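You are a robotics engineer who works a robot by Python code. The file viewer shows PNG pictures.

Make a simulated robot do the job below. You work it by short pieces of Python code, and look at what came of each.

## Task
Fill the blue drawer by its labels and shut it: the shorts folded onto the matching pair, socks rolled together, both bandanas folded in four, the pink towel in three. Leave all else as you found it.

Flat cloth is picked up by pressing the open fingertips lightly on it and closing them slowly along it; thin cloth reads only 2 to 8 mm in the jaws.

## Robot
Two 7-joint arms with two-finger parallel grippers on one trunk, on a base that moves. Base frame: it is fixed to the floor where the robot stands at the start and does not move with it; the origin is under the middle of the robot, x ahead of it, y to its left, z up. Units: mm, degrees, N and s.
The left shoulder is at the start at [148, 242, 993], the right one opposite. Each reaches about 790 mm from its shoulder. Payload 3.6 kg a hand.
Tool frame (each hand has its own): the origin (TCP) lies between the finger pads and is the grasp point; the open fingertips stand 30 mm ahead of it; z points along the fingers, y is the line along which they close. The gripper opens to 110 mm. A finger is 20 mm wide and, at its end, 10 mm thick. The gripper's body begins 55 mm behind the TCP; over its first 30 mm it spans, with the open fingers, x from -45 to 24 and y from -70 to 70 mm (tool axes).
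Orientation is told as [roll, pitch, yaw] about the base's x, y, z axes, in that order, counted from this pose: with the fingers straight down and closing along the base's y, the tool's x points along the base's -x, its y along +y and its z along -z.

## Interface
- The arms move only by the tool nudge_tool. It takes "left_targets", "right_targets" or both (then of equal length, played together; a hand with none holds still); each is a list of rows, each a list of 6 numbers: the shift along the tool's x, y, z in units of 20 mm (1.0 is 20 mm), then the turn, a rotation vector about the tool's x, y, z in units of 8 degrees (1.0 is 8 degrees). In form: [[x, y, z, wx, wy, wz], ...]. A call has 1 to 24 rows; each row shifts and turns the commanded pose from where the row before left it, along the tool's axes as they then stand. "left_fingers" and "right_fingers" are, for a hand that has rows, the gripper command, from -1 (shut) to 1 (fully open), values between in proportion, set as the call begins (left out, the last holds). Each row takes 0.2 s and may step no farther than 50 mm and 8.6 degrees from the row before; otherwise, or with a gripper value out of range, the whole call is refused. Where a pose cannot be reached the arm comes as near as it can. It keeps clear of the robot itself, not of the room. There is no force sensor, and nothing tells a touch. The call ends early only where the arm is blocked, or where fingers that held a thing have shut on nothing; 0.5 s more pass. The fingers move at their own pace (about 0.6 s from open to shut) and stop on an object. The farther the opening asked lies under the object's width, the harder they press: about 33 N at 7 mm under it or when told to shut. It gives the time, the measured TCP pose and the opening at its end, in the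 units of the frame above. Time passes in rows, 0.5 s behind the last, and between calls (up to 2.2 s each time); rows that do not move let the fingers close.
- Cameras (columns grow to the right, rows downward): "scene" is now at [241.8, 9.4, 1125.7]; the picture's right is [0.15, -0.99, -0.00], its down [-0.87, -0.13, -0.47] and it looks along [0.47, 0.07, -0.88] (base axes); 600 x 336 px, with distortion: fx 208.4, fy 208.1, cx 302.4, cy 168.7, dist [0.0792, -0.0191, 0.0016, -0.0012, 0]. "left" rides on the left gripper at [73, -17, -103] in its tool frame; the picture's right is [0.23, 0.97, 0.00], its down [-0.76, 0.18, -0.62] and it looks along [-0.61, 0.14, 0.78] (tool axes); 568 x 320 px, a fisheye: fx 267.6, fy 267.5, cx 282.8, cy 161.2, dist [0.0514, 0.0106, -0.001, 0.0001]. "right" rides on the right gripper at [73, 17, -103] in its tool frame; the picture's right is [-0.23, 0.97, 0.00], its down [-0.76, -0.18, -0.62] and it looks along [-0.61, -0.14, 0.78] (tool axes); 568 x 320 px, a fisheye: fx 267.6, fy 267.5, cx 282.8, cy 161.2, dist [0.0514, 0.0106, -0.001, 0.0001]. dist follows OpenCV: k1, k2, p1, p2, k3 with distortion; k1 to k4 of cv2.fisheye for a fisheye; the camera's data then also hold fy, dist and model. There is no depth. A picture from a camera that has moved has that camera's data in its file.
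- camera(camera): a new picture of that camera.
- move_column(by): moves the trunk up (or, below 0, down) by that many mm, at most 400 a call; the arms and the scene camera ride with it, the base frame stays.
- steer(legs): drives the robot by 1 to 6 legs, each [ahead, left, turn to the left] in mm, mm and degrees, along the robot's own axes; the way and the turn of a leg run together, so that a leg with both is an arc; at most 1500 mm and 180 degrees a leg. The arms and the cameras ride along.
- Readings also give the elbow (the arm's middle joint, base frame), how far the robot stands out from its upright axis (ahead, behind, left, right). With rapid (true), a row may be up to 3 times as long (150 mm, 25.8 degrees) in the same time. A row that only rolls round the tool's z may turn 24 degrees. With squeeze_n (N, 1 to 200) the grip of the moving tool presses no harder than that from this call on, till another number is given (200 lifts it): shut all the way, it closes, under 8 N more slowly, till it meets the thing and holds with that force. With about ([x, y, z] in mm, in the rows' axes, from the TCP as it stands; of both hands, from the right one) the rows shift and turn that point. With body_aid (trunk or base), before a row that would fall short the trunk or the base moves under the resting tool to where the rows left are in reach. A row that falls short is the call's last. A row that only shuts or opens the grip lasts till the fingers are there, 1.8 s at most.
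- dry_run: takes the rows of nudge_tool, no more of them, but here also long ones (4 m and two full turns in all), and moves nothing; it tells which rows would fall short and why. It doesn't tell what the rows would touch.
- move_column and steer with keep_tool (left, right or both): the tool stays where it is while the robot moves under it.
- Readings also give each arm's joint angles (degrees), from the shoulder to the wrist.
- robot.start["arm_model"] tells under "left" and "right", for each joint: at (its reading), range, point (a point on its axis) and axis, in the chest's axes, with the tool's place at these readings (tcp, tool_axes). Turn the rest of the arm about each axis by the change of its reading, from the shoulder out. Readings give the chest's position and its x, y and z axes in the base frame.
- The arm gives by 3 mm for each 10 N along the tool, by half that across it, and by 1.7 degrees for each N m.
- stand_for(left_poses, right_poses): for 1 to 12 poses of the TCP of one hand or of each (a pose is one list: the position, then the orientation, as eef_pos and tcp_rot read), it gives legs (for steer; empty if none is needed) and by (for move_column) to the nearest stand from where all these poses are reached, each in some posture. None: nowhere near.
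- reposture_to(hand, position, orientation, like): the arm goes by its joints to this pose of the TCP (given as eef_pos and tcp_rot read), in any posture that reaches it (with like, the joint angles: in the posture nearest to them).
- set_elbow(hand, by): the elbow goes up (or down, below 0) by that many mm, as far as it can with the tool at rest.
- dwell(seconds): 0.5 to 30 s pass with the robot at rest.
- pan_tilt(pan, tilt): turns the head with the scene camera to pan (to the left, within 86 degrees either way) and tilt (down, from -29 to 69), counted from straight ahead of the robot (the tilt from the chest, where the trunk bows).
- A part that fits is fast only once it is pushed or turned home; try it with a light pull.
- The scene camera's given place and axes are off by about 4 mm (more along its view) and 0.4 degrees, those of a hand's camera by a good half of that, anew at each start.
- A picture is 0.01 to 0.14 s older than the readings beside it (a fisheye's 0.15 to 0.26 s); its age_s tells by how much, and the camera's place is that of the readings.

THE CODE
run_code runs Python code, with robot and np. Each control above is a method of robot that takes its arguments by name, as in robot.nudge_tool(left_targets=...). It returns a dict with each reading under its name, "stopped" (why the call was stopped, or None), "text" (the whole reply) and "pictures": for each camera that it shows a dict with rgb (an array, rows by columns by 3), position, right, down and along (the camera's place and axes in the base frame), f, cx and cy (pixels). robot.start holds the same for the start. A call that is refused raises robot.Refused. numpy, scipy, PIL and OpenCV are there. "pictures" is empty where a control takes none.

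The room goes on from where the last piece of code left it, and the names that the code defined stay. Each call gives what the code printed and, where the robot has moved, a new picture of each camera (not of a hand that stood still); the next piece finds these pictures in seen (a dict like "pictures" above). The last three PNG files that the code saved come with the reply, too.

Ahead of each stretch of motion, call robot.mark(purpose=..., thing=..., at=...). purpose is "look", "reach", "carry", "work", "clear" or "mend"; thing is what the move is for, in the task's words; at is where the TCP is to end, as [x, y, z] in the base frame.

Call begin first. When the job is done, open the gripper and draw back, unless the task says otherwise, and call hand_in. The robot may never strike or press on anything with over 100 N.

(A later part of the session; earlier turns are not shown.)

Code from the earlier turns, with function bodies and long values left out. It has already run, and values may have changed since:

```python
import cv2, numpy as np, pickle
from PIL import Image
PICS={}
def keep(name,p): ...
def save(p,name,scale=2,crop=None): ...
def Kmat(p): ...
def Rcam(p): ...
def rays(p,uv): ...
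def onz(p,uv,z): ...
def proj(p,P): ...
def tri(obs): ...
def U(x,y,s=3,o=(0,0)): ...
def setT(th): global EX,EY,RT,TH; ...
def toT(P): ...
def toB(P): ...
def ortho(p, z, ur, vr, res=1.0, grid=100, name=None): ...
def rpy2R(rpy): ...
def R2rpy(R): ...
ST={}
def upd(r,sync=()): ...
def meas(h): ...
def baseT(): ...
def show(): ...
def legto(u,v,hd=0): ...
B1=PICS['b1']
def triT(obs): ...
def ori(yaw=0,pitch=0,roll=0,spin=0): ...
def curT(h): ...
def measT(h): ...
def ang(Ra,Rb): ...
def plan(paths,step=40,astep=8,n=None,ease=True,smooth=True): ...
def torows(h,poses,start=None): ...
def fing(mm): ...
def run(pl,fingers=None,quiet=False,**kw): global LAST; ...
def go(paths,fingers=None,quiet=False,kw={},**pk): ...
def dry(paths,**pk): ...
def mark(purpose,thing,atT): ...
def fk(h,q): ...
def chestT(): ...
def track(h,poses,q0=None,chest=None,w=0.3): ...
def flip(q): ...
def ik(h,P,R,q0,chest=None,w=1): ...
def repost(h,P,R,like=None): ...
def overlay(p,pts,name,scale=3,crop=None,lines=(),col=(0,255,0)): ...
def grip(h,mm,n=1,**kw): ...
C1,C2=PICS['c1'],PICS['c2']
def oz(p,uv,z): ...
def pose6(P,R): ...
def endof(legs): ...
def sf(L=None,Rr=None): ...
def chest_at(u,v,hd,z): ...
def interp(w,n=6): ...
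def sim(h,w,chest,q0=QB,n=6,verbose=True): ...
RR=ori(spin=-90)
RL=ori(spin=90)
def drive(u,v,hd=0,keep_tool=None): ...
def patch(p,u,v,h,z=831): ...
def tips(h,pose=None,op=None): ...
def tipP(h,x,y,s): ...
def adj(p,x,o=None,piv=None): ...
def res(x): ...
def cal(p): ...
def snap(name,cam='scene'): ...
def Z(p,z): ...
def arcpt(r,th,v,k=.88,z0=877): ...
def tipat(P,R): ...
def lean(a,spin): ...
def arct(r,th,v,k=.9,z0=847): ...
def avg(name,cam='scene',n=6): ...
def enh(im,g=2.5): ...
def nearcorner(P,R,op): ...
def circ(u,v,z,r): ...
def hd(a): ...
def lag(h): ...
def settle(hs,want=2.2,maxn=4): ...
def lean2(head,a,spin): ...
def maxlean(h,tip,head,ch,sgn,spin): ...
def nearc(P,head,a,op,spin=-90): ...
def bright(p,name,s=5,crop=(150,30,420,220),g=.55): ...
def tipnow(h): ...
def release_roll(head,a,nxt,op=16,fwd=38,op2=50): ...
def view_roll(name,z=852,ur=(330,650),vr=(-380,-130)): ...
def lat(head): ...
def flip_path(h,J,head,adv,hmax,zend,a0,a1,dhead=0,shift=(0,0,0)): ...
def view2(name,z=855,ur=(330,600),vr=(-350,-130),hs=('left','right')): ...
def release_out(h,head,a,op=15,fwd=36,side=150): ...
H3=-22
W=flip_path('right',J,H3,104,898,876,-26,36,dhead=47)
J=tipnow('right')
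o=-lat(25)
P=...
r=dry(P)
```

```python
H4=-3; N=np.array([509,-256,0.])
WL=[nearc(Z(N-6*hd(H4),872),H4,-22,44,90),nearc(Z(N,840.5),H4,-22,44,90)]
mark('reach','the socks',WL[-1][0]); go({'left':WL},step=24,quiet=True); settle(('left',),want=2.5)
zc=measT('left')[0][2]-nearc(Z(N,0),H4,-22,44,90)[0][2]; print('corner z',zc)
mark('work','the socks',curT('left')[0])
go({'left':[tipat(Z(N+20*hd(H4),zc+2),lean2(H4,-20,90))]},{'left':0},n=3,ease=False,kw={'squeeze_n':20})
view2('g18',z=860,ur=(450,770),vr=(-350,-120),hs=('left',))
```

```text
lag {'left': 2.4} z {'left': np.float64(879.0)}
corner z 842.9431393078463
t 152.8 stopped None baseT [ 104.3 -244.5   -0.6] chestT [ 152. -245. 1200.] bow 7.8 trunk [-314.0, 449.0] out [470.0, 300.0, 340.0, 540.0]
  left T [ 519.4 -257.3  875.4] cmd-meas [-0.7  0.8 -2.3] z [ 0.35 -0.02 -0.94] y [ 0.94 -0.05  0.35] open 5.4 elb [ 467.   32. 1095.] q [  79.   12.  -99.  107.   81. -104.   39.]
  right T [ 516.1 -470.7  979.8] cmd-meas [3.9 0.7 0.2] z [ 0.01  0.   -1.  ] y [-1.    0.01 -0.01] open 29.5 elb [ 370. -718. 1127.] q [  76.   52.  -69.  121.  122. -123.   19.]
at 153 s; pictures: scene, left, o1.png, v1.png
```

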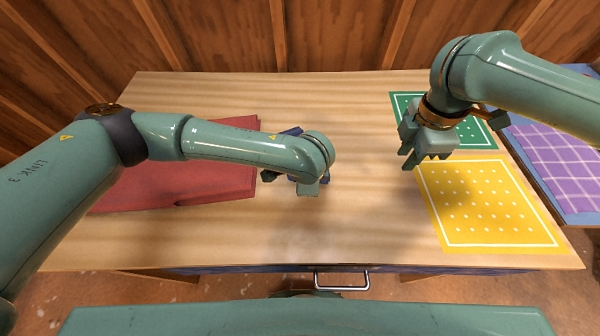

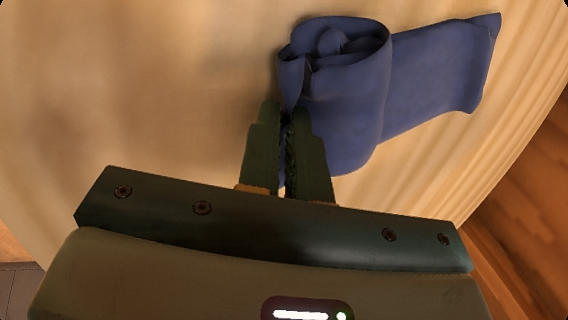

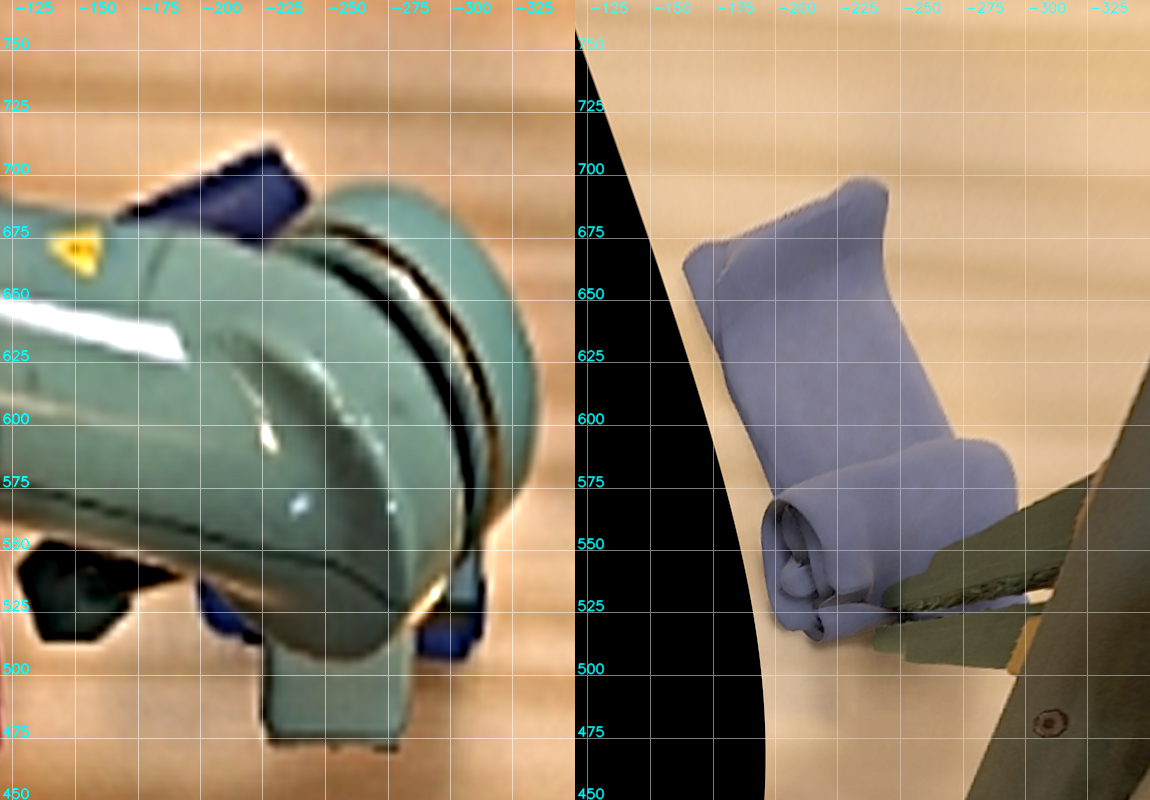

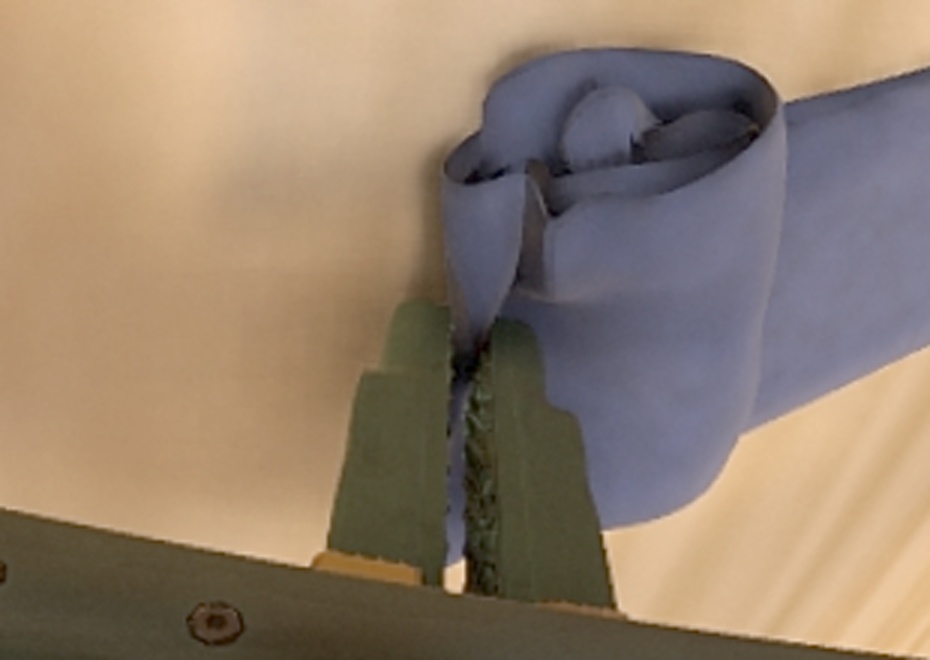

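```python
J=tipnow('left'); W=flip_path('left',J,H4,102,903,876,-20,30,dhead=31)
r=dry({'left':W},astep=7)
if 'every row' in r['text']:
    mark('work','the socks',W[-1][0]); go({'left':W},{'left':0},astep=7,kw={'squeeze_n':28})
view2('g19',z=862,ur=(500,770),vr=(-330,-120),hs=('left',))
```

```text
rows 10 every row is in reach
t 156.8 stopped None baseT [ 104.3 -244.5   -0.6] chestT [ 152. -245. 1200.] bow 7.8 trunk [-314.0, 449.0] out [680.0, 300.0, 300.0, 540.0]
  left T [ 642.2 -228.   901.5] cmd-meas [-0.4  0.   0.5] z [-0.44 -0.23 -0.87] y [ 0.77  0.4  -0.5 ] open 4.7 elb [ 472.  -53. 1119.] q [  82.   -4.  -81.   29.  140. -118.   10.]
  right T [ 516.5 -470.6  979.7] cmd-meas [3.5 0.6 0.3] z [ 0.01  0.   -1.  ] y [-1.    0.01 -0.01] open 29.5 elb [ 370. -718. 1127.] q [  76.   52.  -69.  121.  122. -123.   19.]
at 157 s; pictures: scene, left, o1.png, v1.png
```

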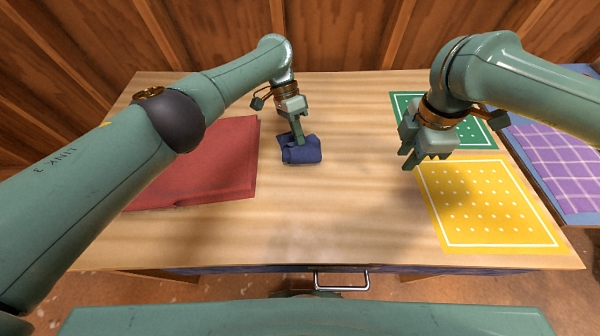

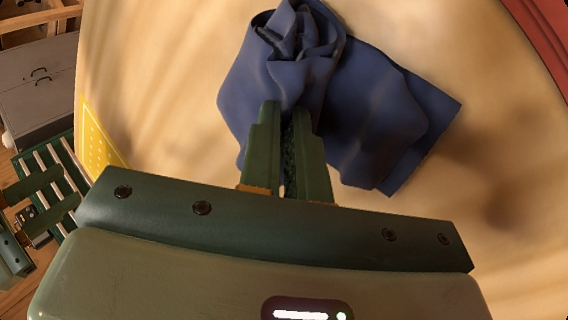

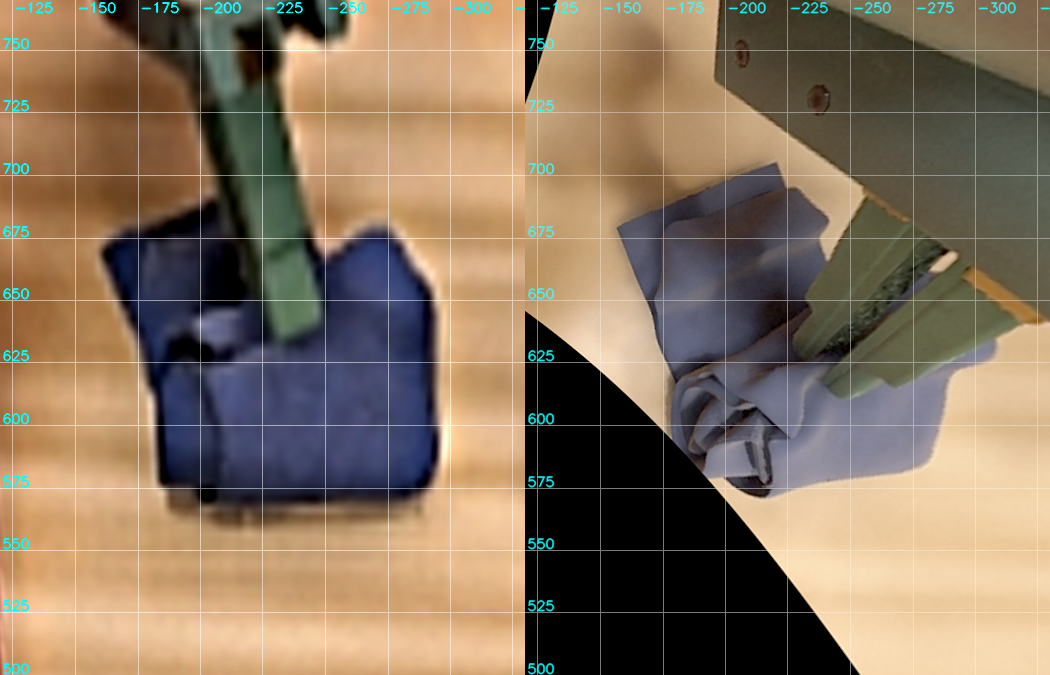

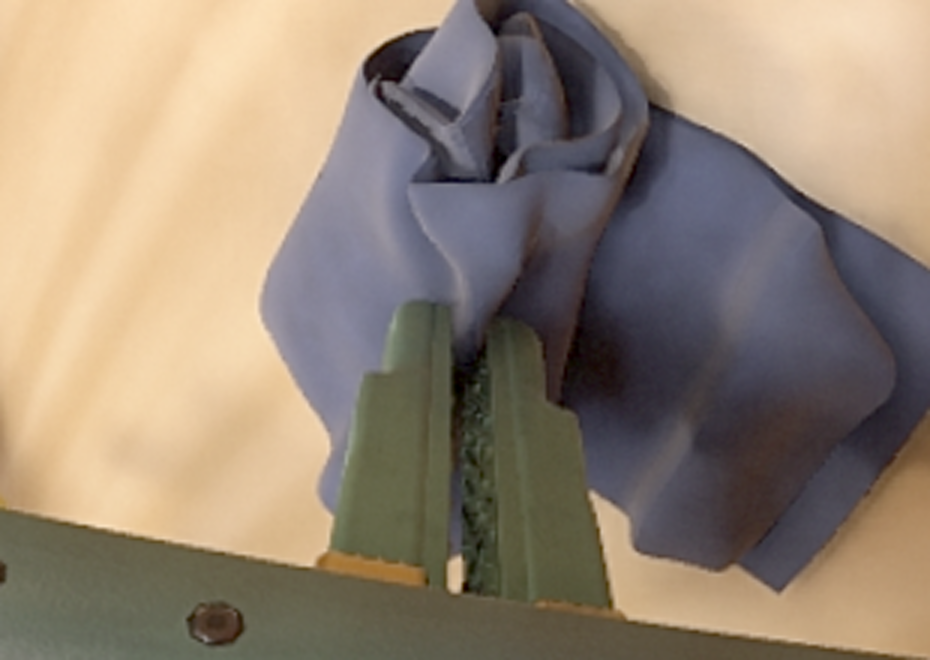

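```python
mark('reach','the socks',(545,-225,945))
J=tipnow('left')
run({'left':[tipat(J+[0,0,-3],lean2(28,28,90)),tipat(J+14*hd(28)+[0,0,0],lean2(28,22,90)),tipat(J+26*hd(28)+[0,0,14],lean2(26,16,90))]},{'left':18},quiet=True,squeeze_n=200)
P={'left':[tipat(J+10*hd(28)+[0,0,52],lean2(18,2,90)),nearc((535,-222,912),8,-20,50,90)]}
go(P,{'left':50})
view2('g20',z=862,ur=(500,770),vr=(-330,-120),hs=('left',))
```

```text
t 160.6 stopped None baseT [ 104.4 -244.5   -0.6] chestT [ 152. -245. 1200.] bow 7.8 trunk [-314.0, 449.0] out [490.0, 300.0, 360.0, 540.0]
  left T [ 548.3 -219.9  948.7] cmd-meas [-0.2 -0.3  0. ] z [ 0.34  0.05 -0.94] y [0.93 0.13 0.34] open 49.7 elb [ 479.   58. 1167.] q [  93.   17.  -98.  111.   96. -106.   48.]
  right T [ 516.7 -470.7  979.6] cmd-meas [3.3 0.7 0.4] z [ 0.01  0.   -1.  ] y [-1.    0.01 -0.01] open 29.5 elb [ 370. -718. 1127.] q [  76.   52.  -69.  121.  122. -123.   19.]
at 161 s; pictures: scene, left, o1.png, v1.png
```

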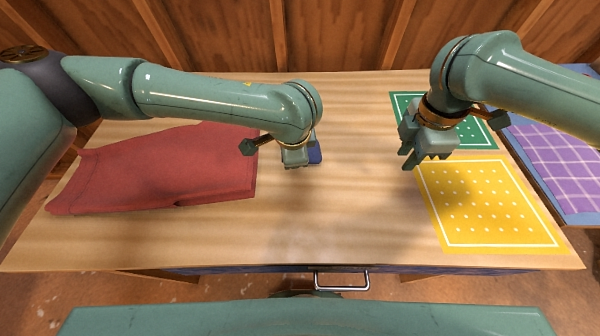

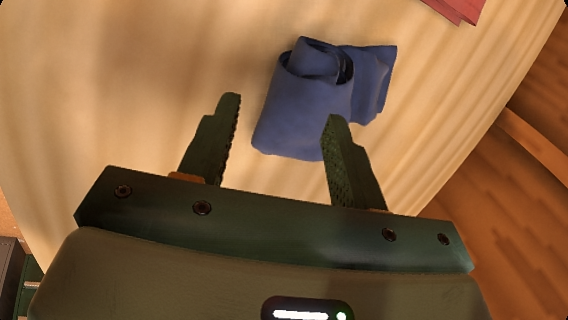

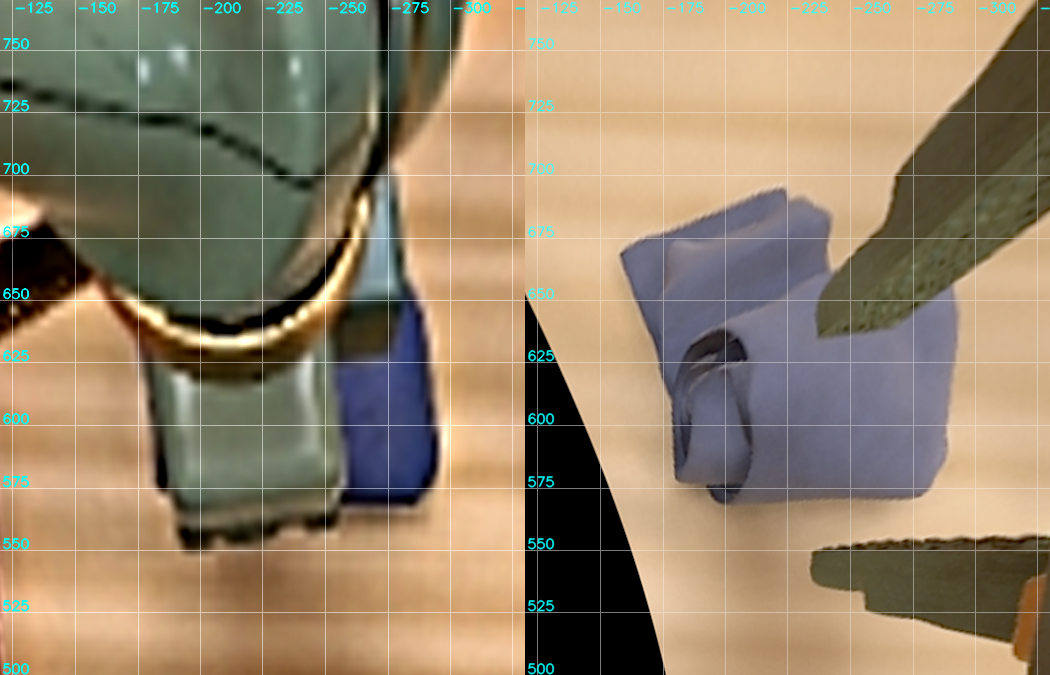

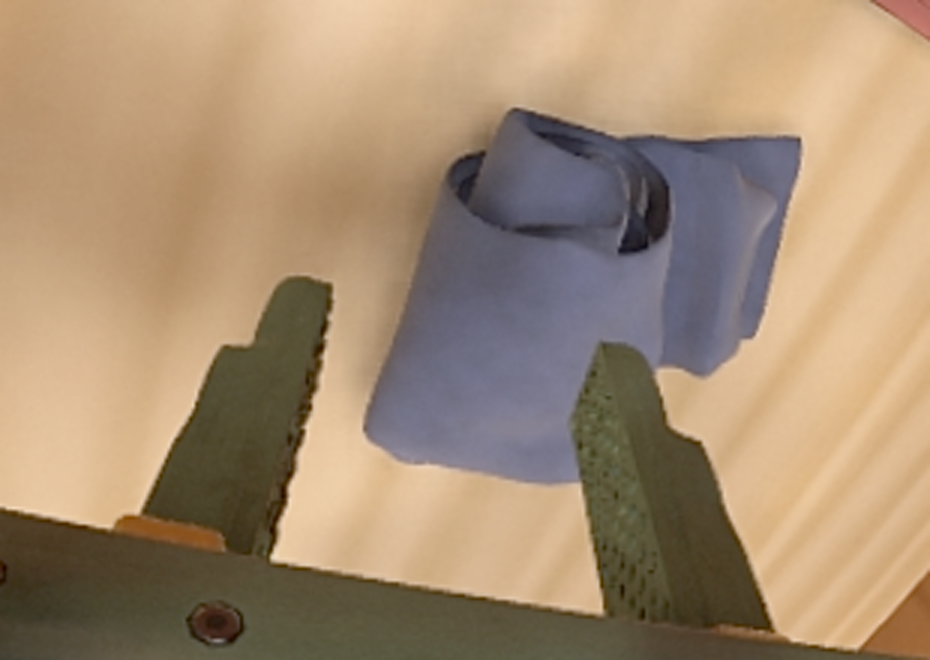

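```python
H5=3; N=np.array([564,-238,0.])
WL=[nearc(Z(N-6*hd(H5),876),H5,-24,50,90),nearc(Z(N,840.5),H5,-24,50,90)]
mark('reach','the socks',WL[-1][0]); go({'left':WL},step=24,quiet=True); settle(('left',),want=2.5)
zc=measT('left')[0][2]-nearc(Z(N,0),H5,-24,50,90)[0][2]; print('corner z',zc)
mark('work','the socks',(590,-215,903))
go({'left':[tipat(Z(N+24*hd(H5),zc+3),lean2(H5,-22,90))]},{'left':0},n=3,ease=False,kw={'squeeze_n':20},quiet=True); print(ST['left_opening'])
if ST['left_opening']>2:
    J=tipnow('left'); go({'left':[tipat(J+[-20,0,6],lean2(H5,-22,90)),tipat(J+[-140,0,6],lean2(0,-22,90))]},{'left':0},step=28,kw={'squeeze_n':28})
view2('g21',z=862,ur=(380,650),vr=(-330,-120),hs=('left',))
```

```text
lag {'left': 2.6} z {'left': np.float64(880.7)}
corner z 843.125220193827
23.8
t 164.9 stopped None baseT [ 104.4 -244.5   -0.6] chestT [ 152. -245. 1200.] bow 7.8 trunk [-314.0, 449.0] out [470.0, 300.0, 340.0, 540.0]
  left T [ 438.6 -236.8  881.5] cmd-meas [-1.9  0.  -1.6] z [ 0.39 -0.   -0.92] y [ 0.92 -0.    0.39] open 7.9 elb [ 473.   25. 1115.] q [  84.   11. -109.  124.   83. -112.   66.]
  right T [ 516.3 -470.8  979.7] cmd-meas [3.7 0.8 0.3] z [ 0.01  0.   -1.  ] y [-1.    0.01 -0.01] open 29.5 elb [ 370. -718. 1127.] q [  76.   52.  -69.  121.  122. -123.   19.]
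at 165 s; pictures: scene, left, o1.png, v1.png
```

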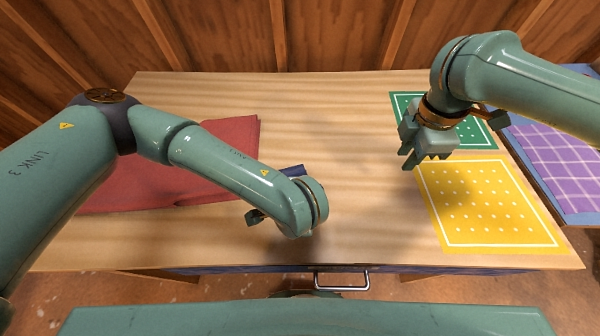

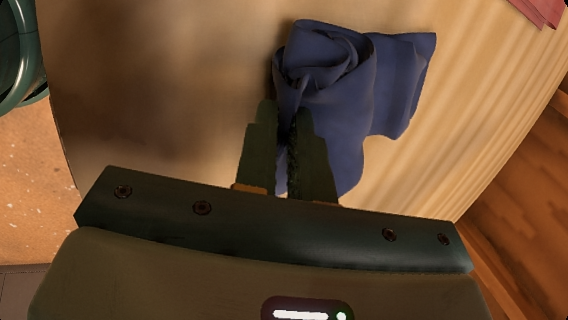

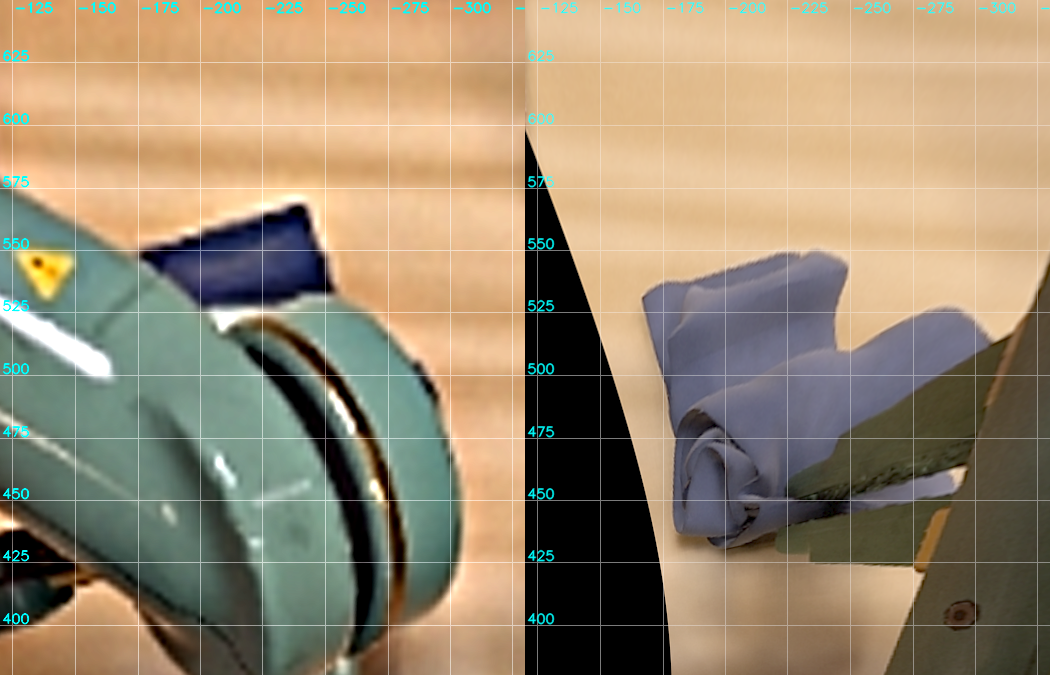

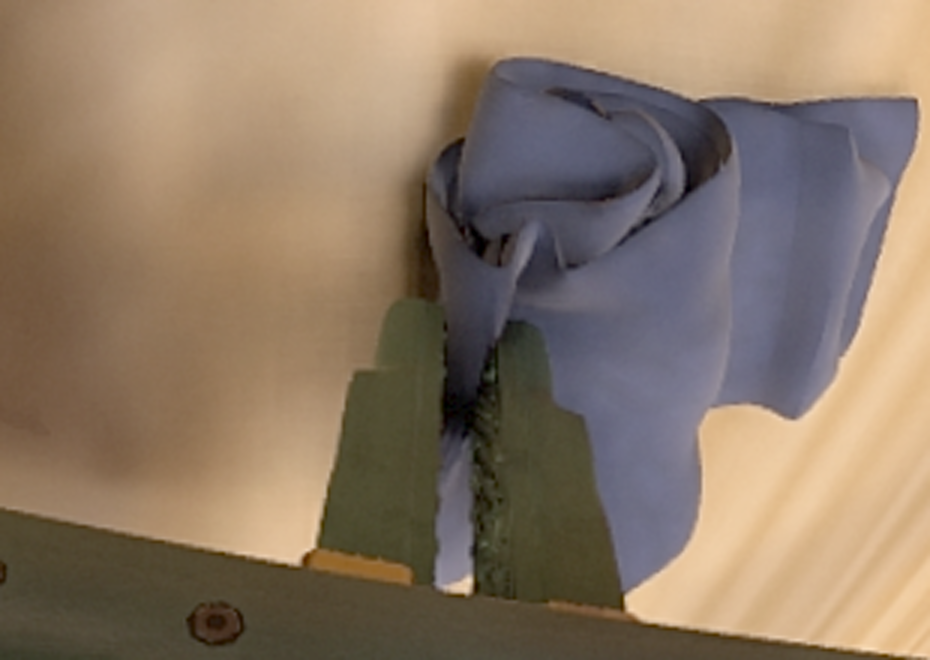

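```python
J=tipnow('left'); W=flip_path('left',J,0,104,905,876,-22,38,dhead=28)
r=dry({'left':W},astep=7)
if 'every row' in r['text']:
    mark('work','the socks',W[-1][0]); go({'left':W},astep=7,quiet=True)
    mark('clear','the socks',(560,-150,975))
    J=tipnow('left')
    run({'left':[tipat(J+[0,0,-3],lean2(28,36,90)),tipat(J+14*hd(28)+[0,0,0],lean2(28,30,90)),tipat(J+28*hd(28)+[0,0,14],lean2(26,24,90))]},{'left':22},quiet=True,squeeze_n=200)
    go({'left':[tipat(J+25*hd(28)+[0,0,50],lean2(20,10,90)),tipat((560,-170,945),lean2(8,0,90))]},{'left':30})
view2('g22',z=862,ur=(420,690),vr=(-330,-120),hs=('left',))
```

```text
rows 11 every row is in reach
t 170.3 stopped None baseT [ 104.3 -244.5   -0.6] chestT [ 153. -245. 1200.] bow 7.8 trunk [-314.0, 449.0] out [520.0, 300.0, 410.0, 540.0]
  left T [ 560.4 -169.5  975.1] cmd-meas [-0.4 -0.5 -0.1] z [ 0. -0. -1.] y [0.99 0.14 0.  ] open 29.5 elb [ 466.  105. 1174.] q [  93.   26.  -90.  102.  120. -107.   29.]
  right T [ 516.5 -470.6  979.6] cmd-meas [3.5 0.6 0.4] z [ 0.01  0.   -1.  ] y [-1.    0.01 -0.01] open 29.5 elb [ 370. -718. 1127.] q [  76.   52.  -69.  121.  122. -123.   19.]
at 170 s; pictures: scene, left, o1.png, v1.png
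```

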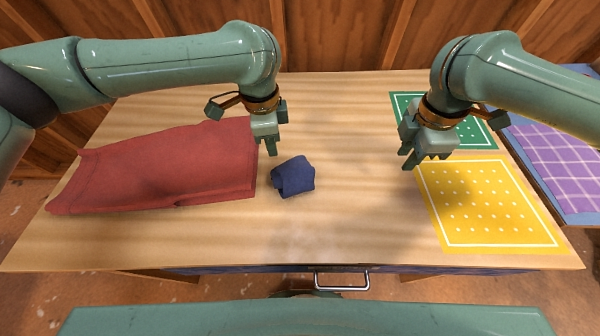

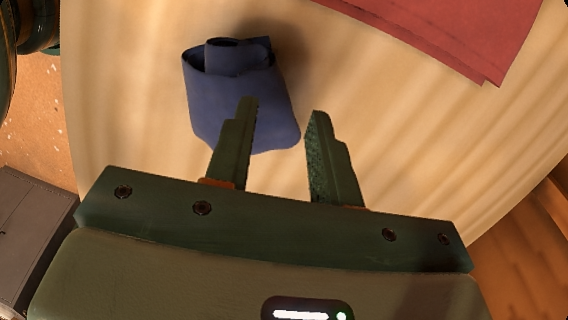

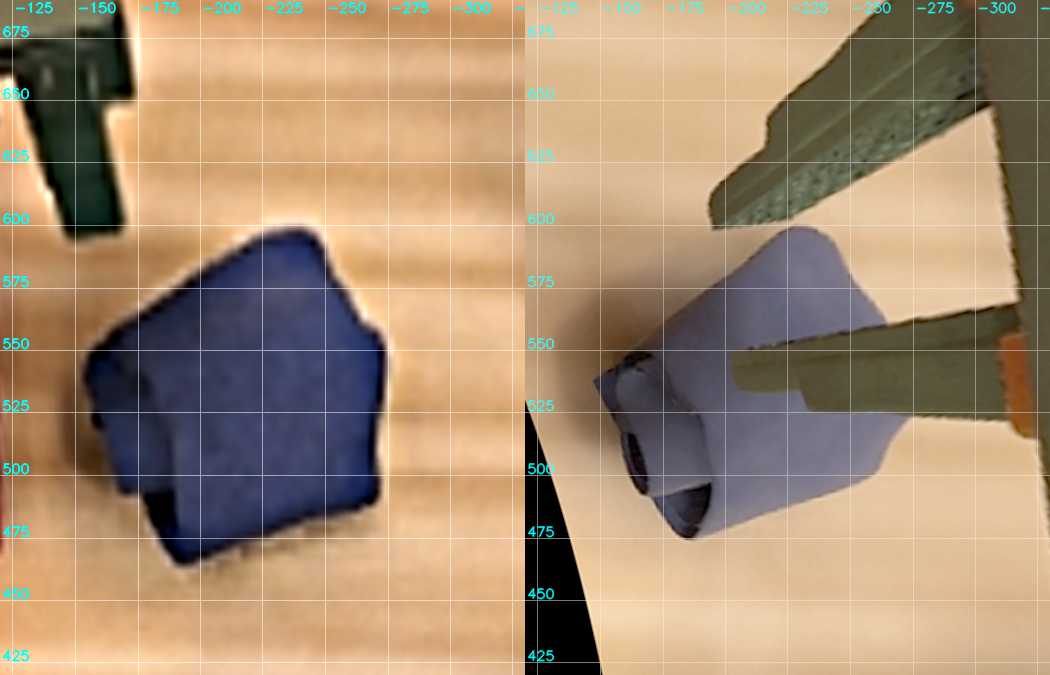

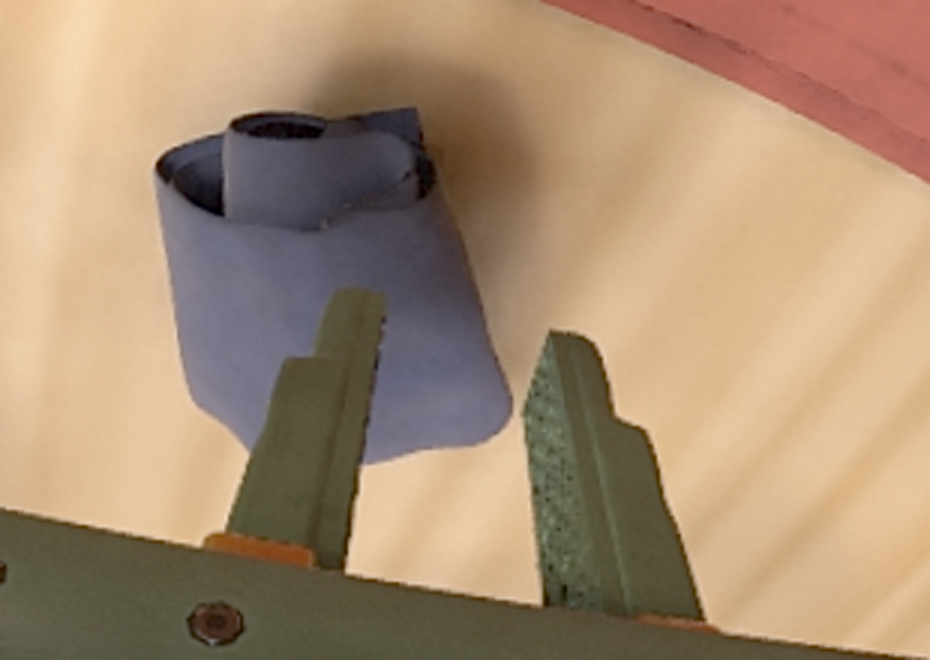

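```python
print('legs',oz(cal(B1),[U(1190,858),U(1178,838),U(1215,840),U(485,983),U(497,945),U(455,985)],0))
print('table2 legs',oz(cal(C2),[U(1485,532),U(1478,520),U(1385,365)],0))
a=ortho(PICS['d1_r'],100,(-500,300),(-200,700),1.5,grid=100); b=ortho(PICS['d1_l'],100,(-500,300),(-200,700),1.5,grid=100)
Image.fromarray(np.concatenate([a,b],1)).save('o1.png')
sf([((759,-562,872),RL)],[((759,-788,872),RR)])
sf([((780,-562,872),RL)],[((780,-788,872),RR)]);
```

```text
legs [[ 350.9 -780.6    0. ]
 [ 384.  -776.5    0. ]
 [ 373.1 -838.5    0. ]
 [ 349.   346.9    0. ]
 [ 397.   348.2    0. ]
 [ 354.2  389.3    0. ]]
table2 legs [[  447.  -1861.5     0. ]
 [  483.3 -1873.5     0. ]
 [ 1074.5 -2055.6     0. ]]
legs: None | by: None -> None
legs: None | by: None -> None
at 170 s; pictures: scene, o1.png
```

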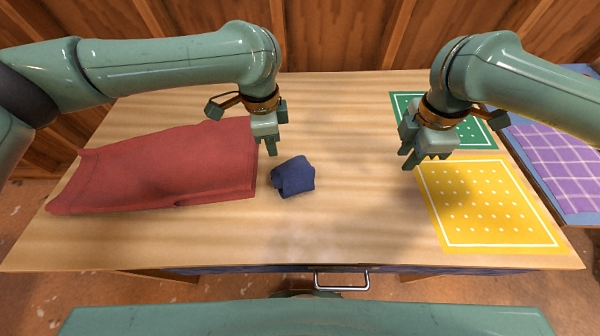

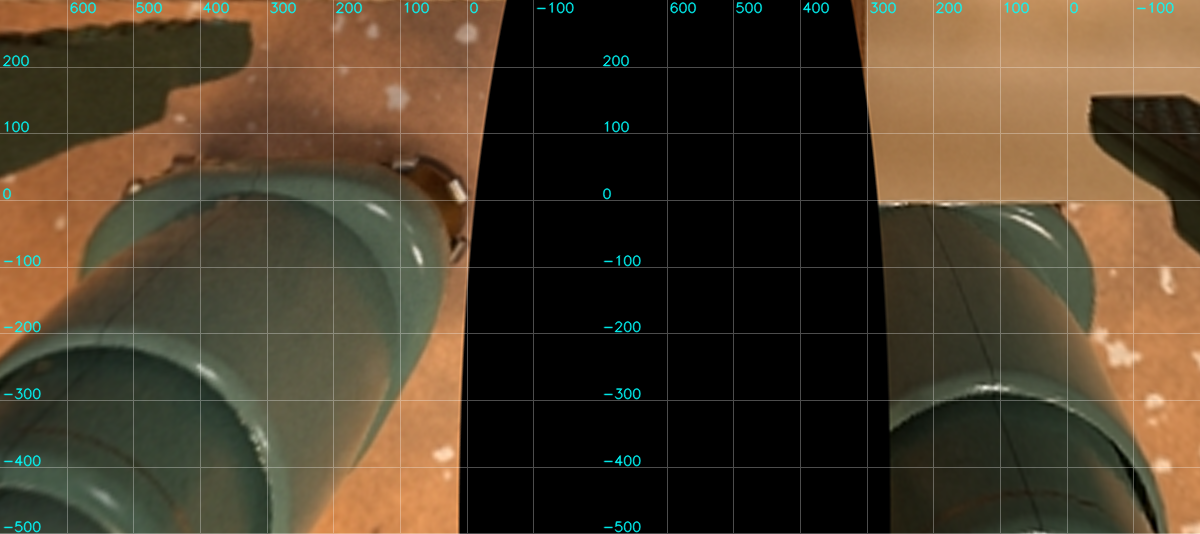

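```python
d=np.array([130-104.3,-674+244.5,0])
PLs=np.array([735,-545,1020.]); PRs=np.array([735,-805,1020.])
P={'left':[(PLs-d,RL)],'right':[(PRs-d,RR)]}
r=dry(P,step=45)
if 'every row' in r['text']:
    mark('reach','the green bandana',Z(PLs,950))
    go(P,{'left':30,'right':30},step=45,quiet=True)
    drive(130,-674,0)
    upd(robot.move_column(by=-70),('left','right')); show()
    p=avg('h1',n=3); l=snap('h1_l','left'); r=snap('h1_r','right')
    ims=[ortho(q,842,(320,920),(-850,-500),.6,grid=50) for q in(p,l,r)]
    Image.fromarray(np.concatenate(ims,1)).save('o1.png')
```

```text
rows 6 every row is in reach
time: 179.1
left_eef_pos: [864.4, -220.3, 1019.5]
left_tcp_rot: [0.0, -0.2, -69.0]
left_opening: 29.5
left_joint angles: [94.4, 17.2, -80.6, 60.6, 122.7, -117.6, -7.2]
left_elbow: [587.1, -138.2, 1184.9]
right_eef_pos: [955.0, -467.6, 1022.7]
right_tcp_rot: [-0.7, -0.4, 110.2]
right_opening: 29.5
right_joint angles: [87.4, 15.8, -65.9, 62.4, 117.0, -129.1, -1.1]
right_elbow: [799.0, -708.0, 1155.1]
trunk travel left (down, up): [-314.0, 449.0]
robot x, y, heading: [340.7, -553.9, 20.7]
stands out: [660.0, 300.0, 380.0, 380.0]
chest position: [389.9, -539.8, 1200.7]
chest axes: [[0.9276, 0.348,
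t 179.1 stopped stopped in leg 1: the robot was blocked (the scanner: something stands in the base's way); the commanded pose is now the measured one baseT [ 127.4 -637.7    0.4] chestT [ 178. -642. 1201.] bow 7.8 trunk [-314.0, 449.0] out [660.0, 300.0, 380.0, 380.0]
  left T [ 734.3 -506.5 1019.5] cmd-meas [0. 0. 0.] z [ 0. -0. -1.] y [ 1.    0.01 -0.  ] open 29.5 elb [ 503. -333. 1185.] q [  94.   17.  -81.   61.  123. -118.   -7.]
  right T [ 733.5 -769.9 1022.7] cmd-meas [0. 0. 0.] z [ 0.01  0.01 -1.  ] y [-1.    0.   -0.01] open 29.5 elb [ 504. -941. 1155.] q [  87.   16.  -66.   62.  117. -129.   -1.]
t 180.6 stopped None baseT [ 127.4 -637.7    0.4] chestT [ 201. -641. 1131.] bow 11.6 trunk [-244.0, 519.0] out [660.0, 300.0, 400.0, 400.0]
  left T [ 732.9 -506.5  951.3] cmd-meas [0. 0. 0.] z [ 0.01 -0.01 -1.  ] y [1.   0.01 0.01] open 29.5 elb [ 520. -311. 1107.] q [  97.   21.  -78.   71.  123. -120.    0.]
  right T [ 732.4 -769.8  954.5] cmd-meas [0. 0. 0.] z [ 0.02  0.01 -1.  ] y [-1.    0.   -0.02] open 29.5 elb [ 522. -968. 1102.] q [  96.   21.  -76.   72.  123. -122.    2.]
at 181 s; pictures: scene, right, left, o1.png
```

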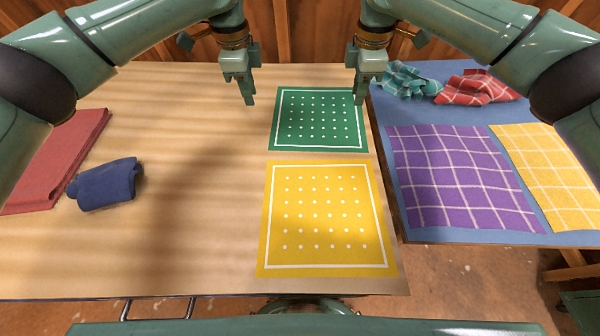

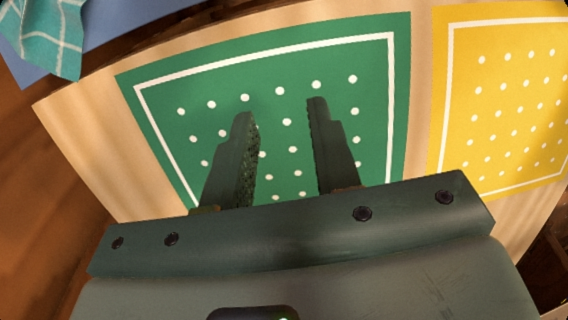

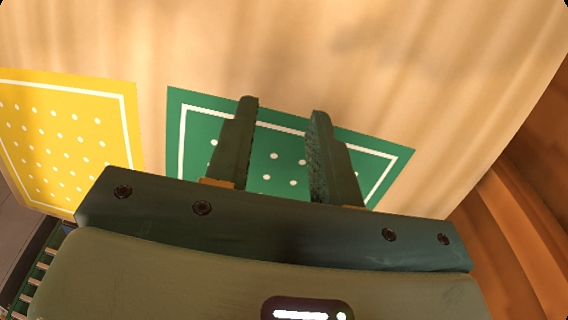

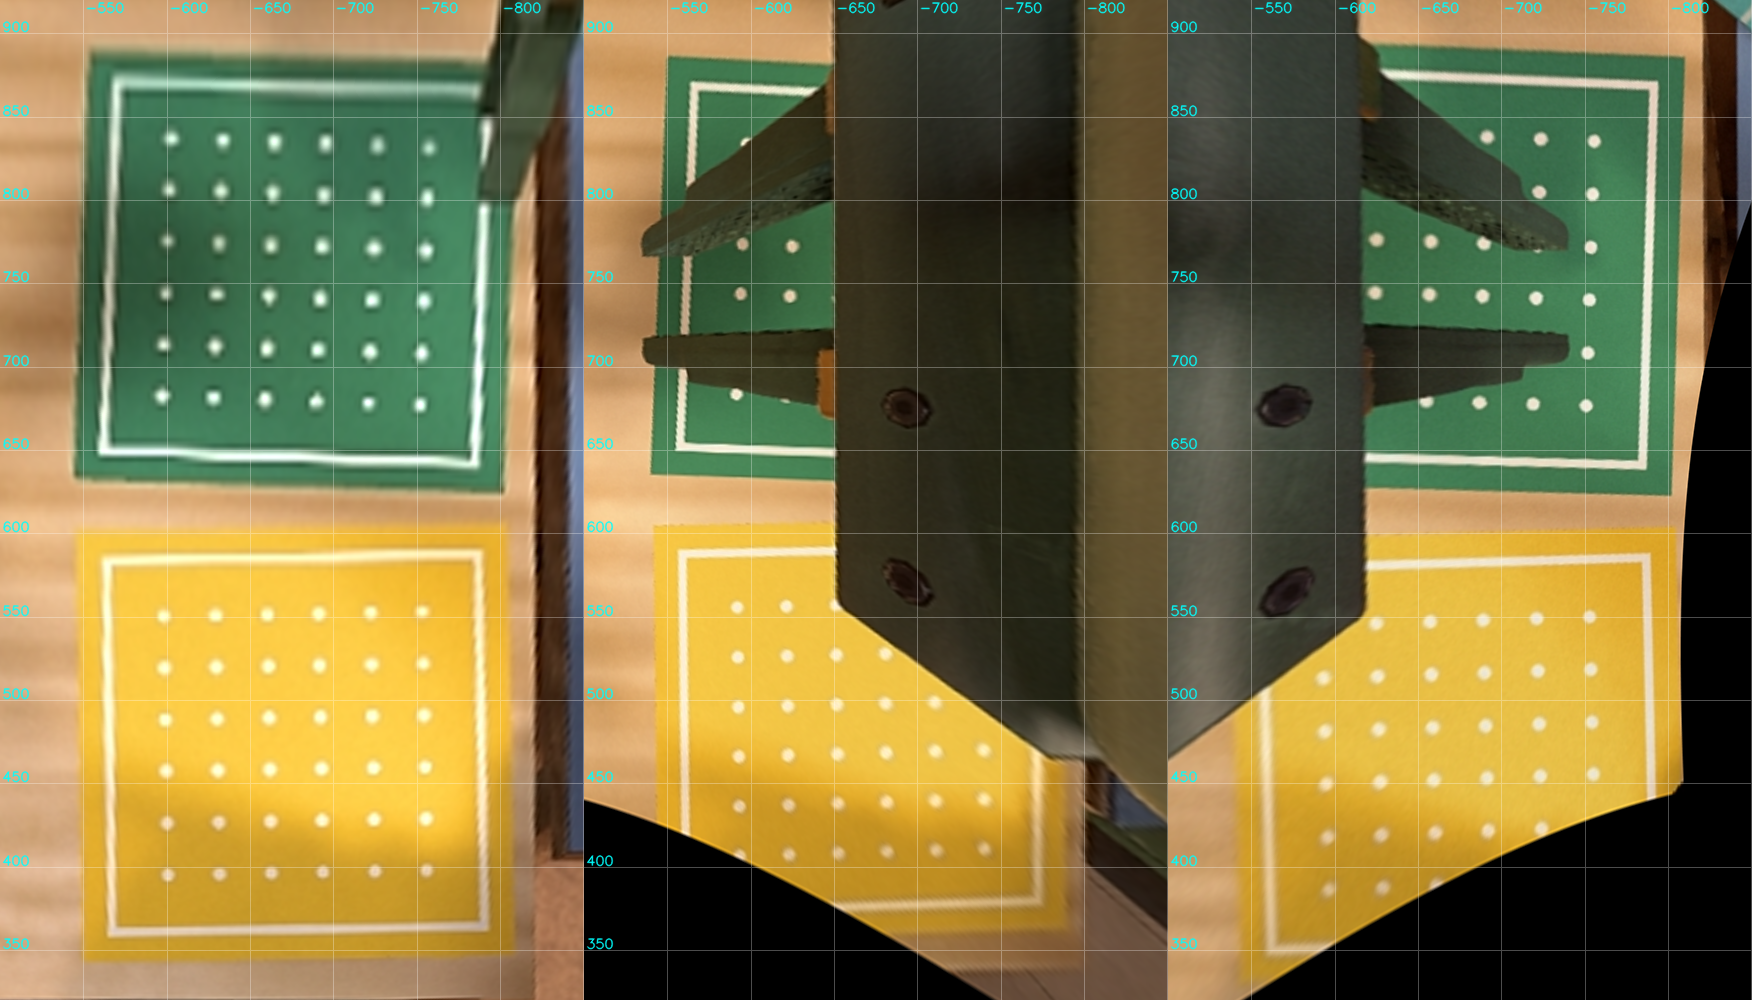

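```python
HG=-1.5
GL=np.array([759,-561,0.]); GR=np.array([755,-790,0.]); RLg,RRg=lean2(HG,0,90),lean2(HG,0,-90)
P={'left':[(Z(GL,893),RLg),(Z(GL,868),RLg)],'right':[(Z(GR,897),RRg),(Z(GR,873),RRg)]}
r=dry(P,step=22)
if 'every row' in r['text']:
    mark('reach','the green bandana',Z(GR,873))
    go(P,{'left':32,'right':32},step=22,quiet=True); settle(('left','right'))
    mark('work','the green bandana',Z(GR,873))
    grip(('left','right'),0,squeeze_n=12)
def hands(name,hs=('left','right'),s=3,crop=(130,0,440,220),g=.8):
    raw=[]
    for h in hs:
        r=snap(name+'_'+h[0],h); raw.append((np.clip((r['rgb'][crop[1]:crop[3],crop[0]:crop[2]]/255.)**g,0,1)*255).astype(np.uint8))
    save(np.concatenate(raw,1),'v1.png',s)
hands('h2')
```

```text
rows 6 every row is in reach
lag {'left': 2.2, 'right': 1.3} z {'left': np.float64(870.2), 'right': np.float64(874.3)}
lag {'left': 2.2, 'right': 4.2} z {'left': np.float64(870.2), 'right': np.float64(874.2)}
lag {'left': 2.2, 'right': 2.2} z {'left': np.float64(870.2), 'right': np.float64(874.2)}
t 189.1 stopped None baseT [ 127.4 -637.7    0.4] chestT [ 201. -642. 1131.] bow 11.6 trunk [-244.0, 519.0] out [690.0, 300.0, 330.0, 390.0]
  left T [ 759.1 -561.3  870.2] cmd-meas [-0.1  0.3 -2.2] z [ 0.    0.01 -1.  ] y [ 1.   -0.03  0.  ] open 0.0 elb [ 527. -388. 1066.] q [  89.    7.  -78.   51.  109. -110.  -14.]
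  right T [ 755.7 -789.6  874.3] cmd-meas [-0.7 -0.4 -2.3] z [ 0.    0.01 -1.  ] y [-1.    0.03  0.  ] open 0.0 elb [ 519. -957. 1058.] q [  87.   19.  -74.   62.  110. -114.  -11.]
at 189 s; pictures: scene, right, left, v1.png
```

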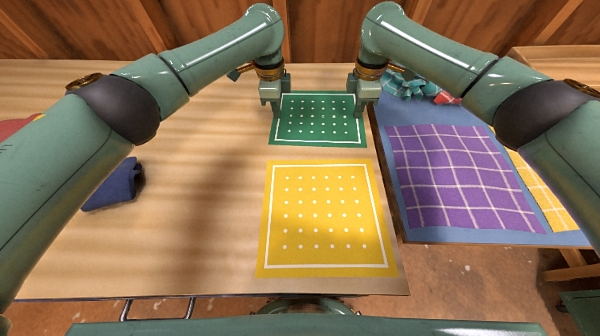

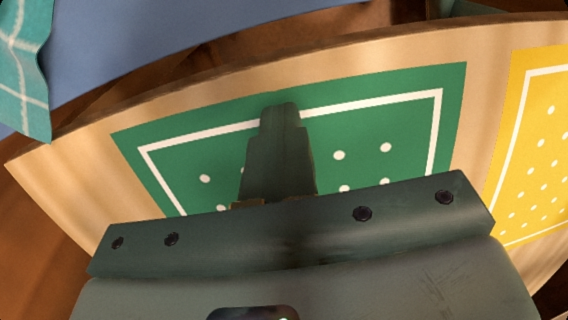

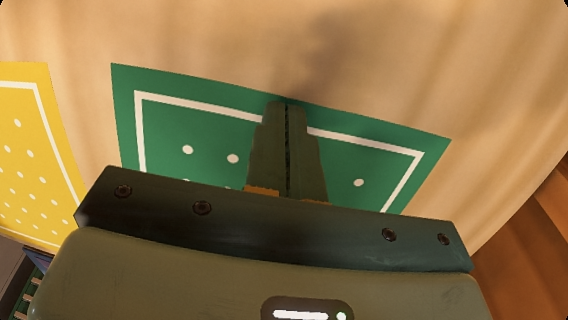

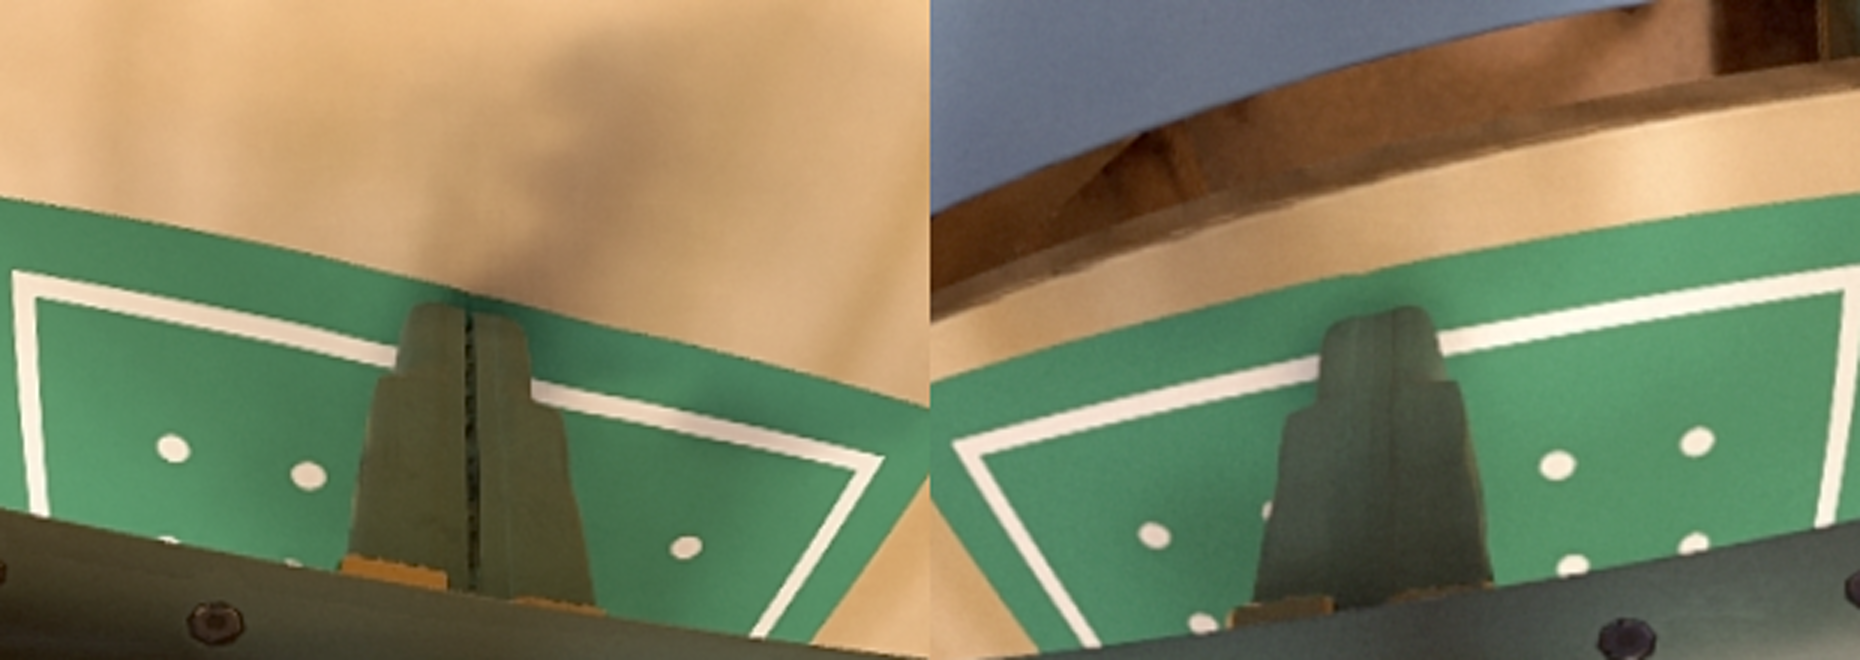

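```python
p=avg('h2',n=3)
ims=[ortho(q,z,(600,920),(-850,-500),.6,grid=50) for q,z in((p,842),(PICS['h2_l'],840),(PICS['h2_r'],844))]
Image.fromarray(np.concatenate(ims,1)).save('o1.png')
print(ST['left_tcp_rot'],ST['right_tcp_rot'],measT('left')[1][:,1],measT('right')[1][:,1])
```

```text
[0.2, 0.3, -71.5] [0.0, -0.3, 108.8] [ 0.999 -0.031  0.003] [-1.     0.026  0.   ]
at 189 s; pictures: o1.png
```

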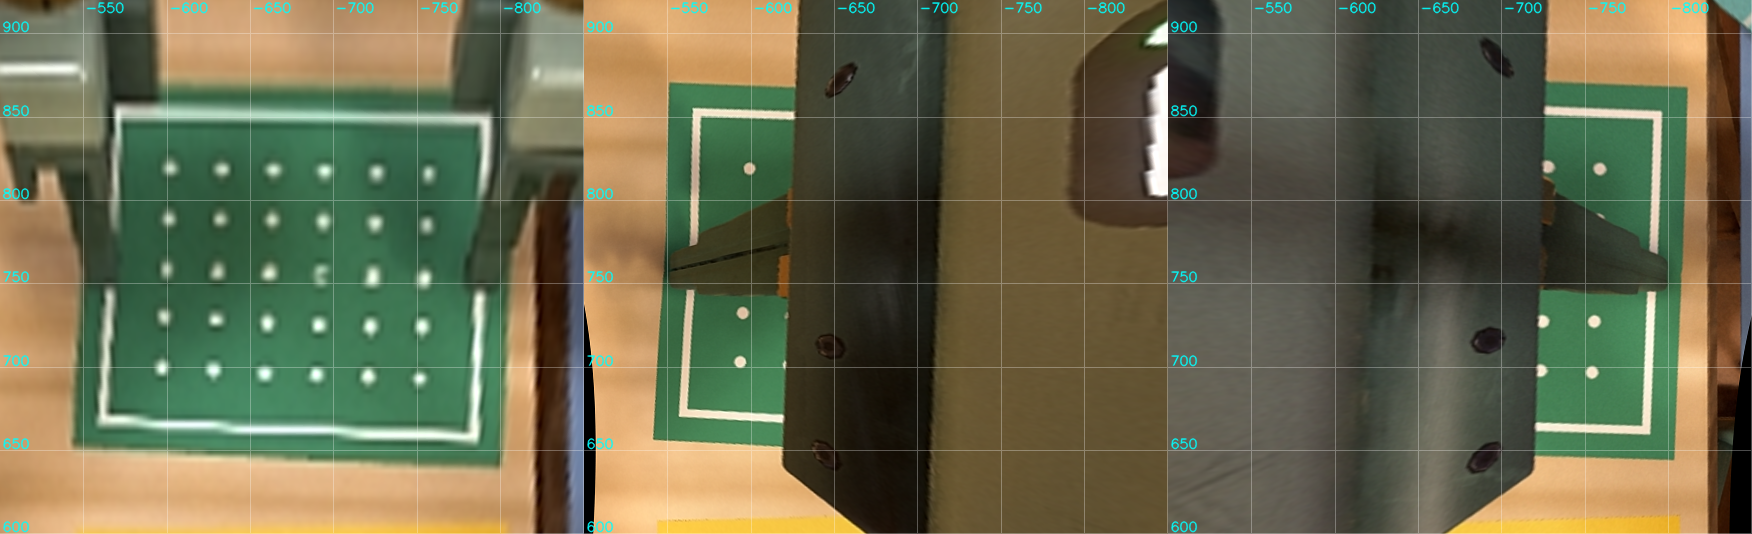

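```python
mark('mend','the green bandana',Z(GR,872))
zl,zr=curT('left')[0][2],curT('right')[0][2]
grip(('left','right'),31,n=2,quiet=True)
run({'left':[(Z(GL,zl+9),RLg)],'right':[(Z(GR,zr+9),RRg)]},quiet=True)
run({'left':[(Z(GL,zl+9),RLg)]*2+[(Z(GL,zl),RLg)],'right':[(Z(GR,zr+9),RRg)]*2+[(Z(GR,zr),RRg)]},{'left':80,'right':80},squeeze_n=200,quiet=True)
print(lag('left'),lag('right'),ST['left_opening'])
p=avg('h3a',n=2)
grip(('left','right'),0,squeeze_n=12,quiet=True)
if max(ST['left_opening'],ST['right_opening'])>10: grip(('left','right'),0,quiet=True)
show(); hands('h3'); p=avg('h3',n=2)
Image.fromarray(np.concatenate([ortho(PICS[n],842,(600,920),(-850,-500),.6,grid=50) for n in('h3a','h3')],1)).save('o1.png')
```

```text
2.1000000000000227 2.3999999999999773 79.9
t 197.7 stopped None baseT [ 127.4 -637.7    0.4] chestT [ 201. -642. 1131.] bow 11.7 trunk [-244.0, 519.0] out [690.0, 300.0, 330.0, 390.0]
  left T [ 759.5 -561.3  870.1] cmd-meas [-0.5  0.3 -2.1] z [ 0.    0.01 -1.  ] y [ 1.   -0.03  0.  ] open 1.8 elb [ 527. -389. 1065.] q [  89.    7.  -77.   51.  109. -111.  -13.]
  right T [ 755.8 -789.7  874.4] cmd-meas [-0.8 -0.3 -2.4] z [-0.    0.01 -1.  ] y [-1.    0.03  0.  ] open 2.2 elb [ 519. -956. 1058.] q [  87.   19.  -74.   62.  110. -114.  -10.]
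at 198 s; pictures: scene, v1.png, o1.png
```

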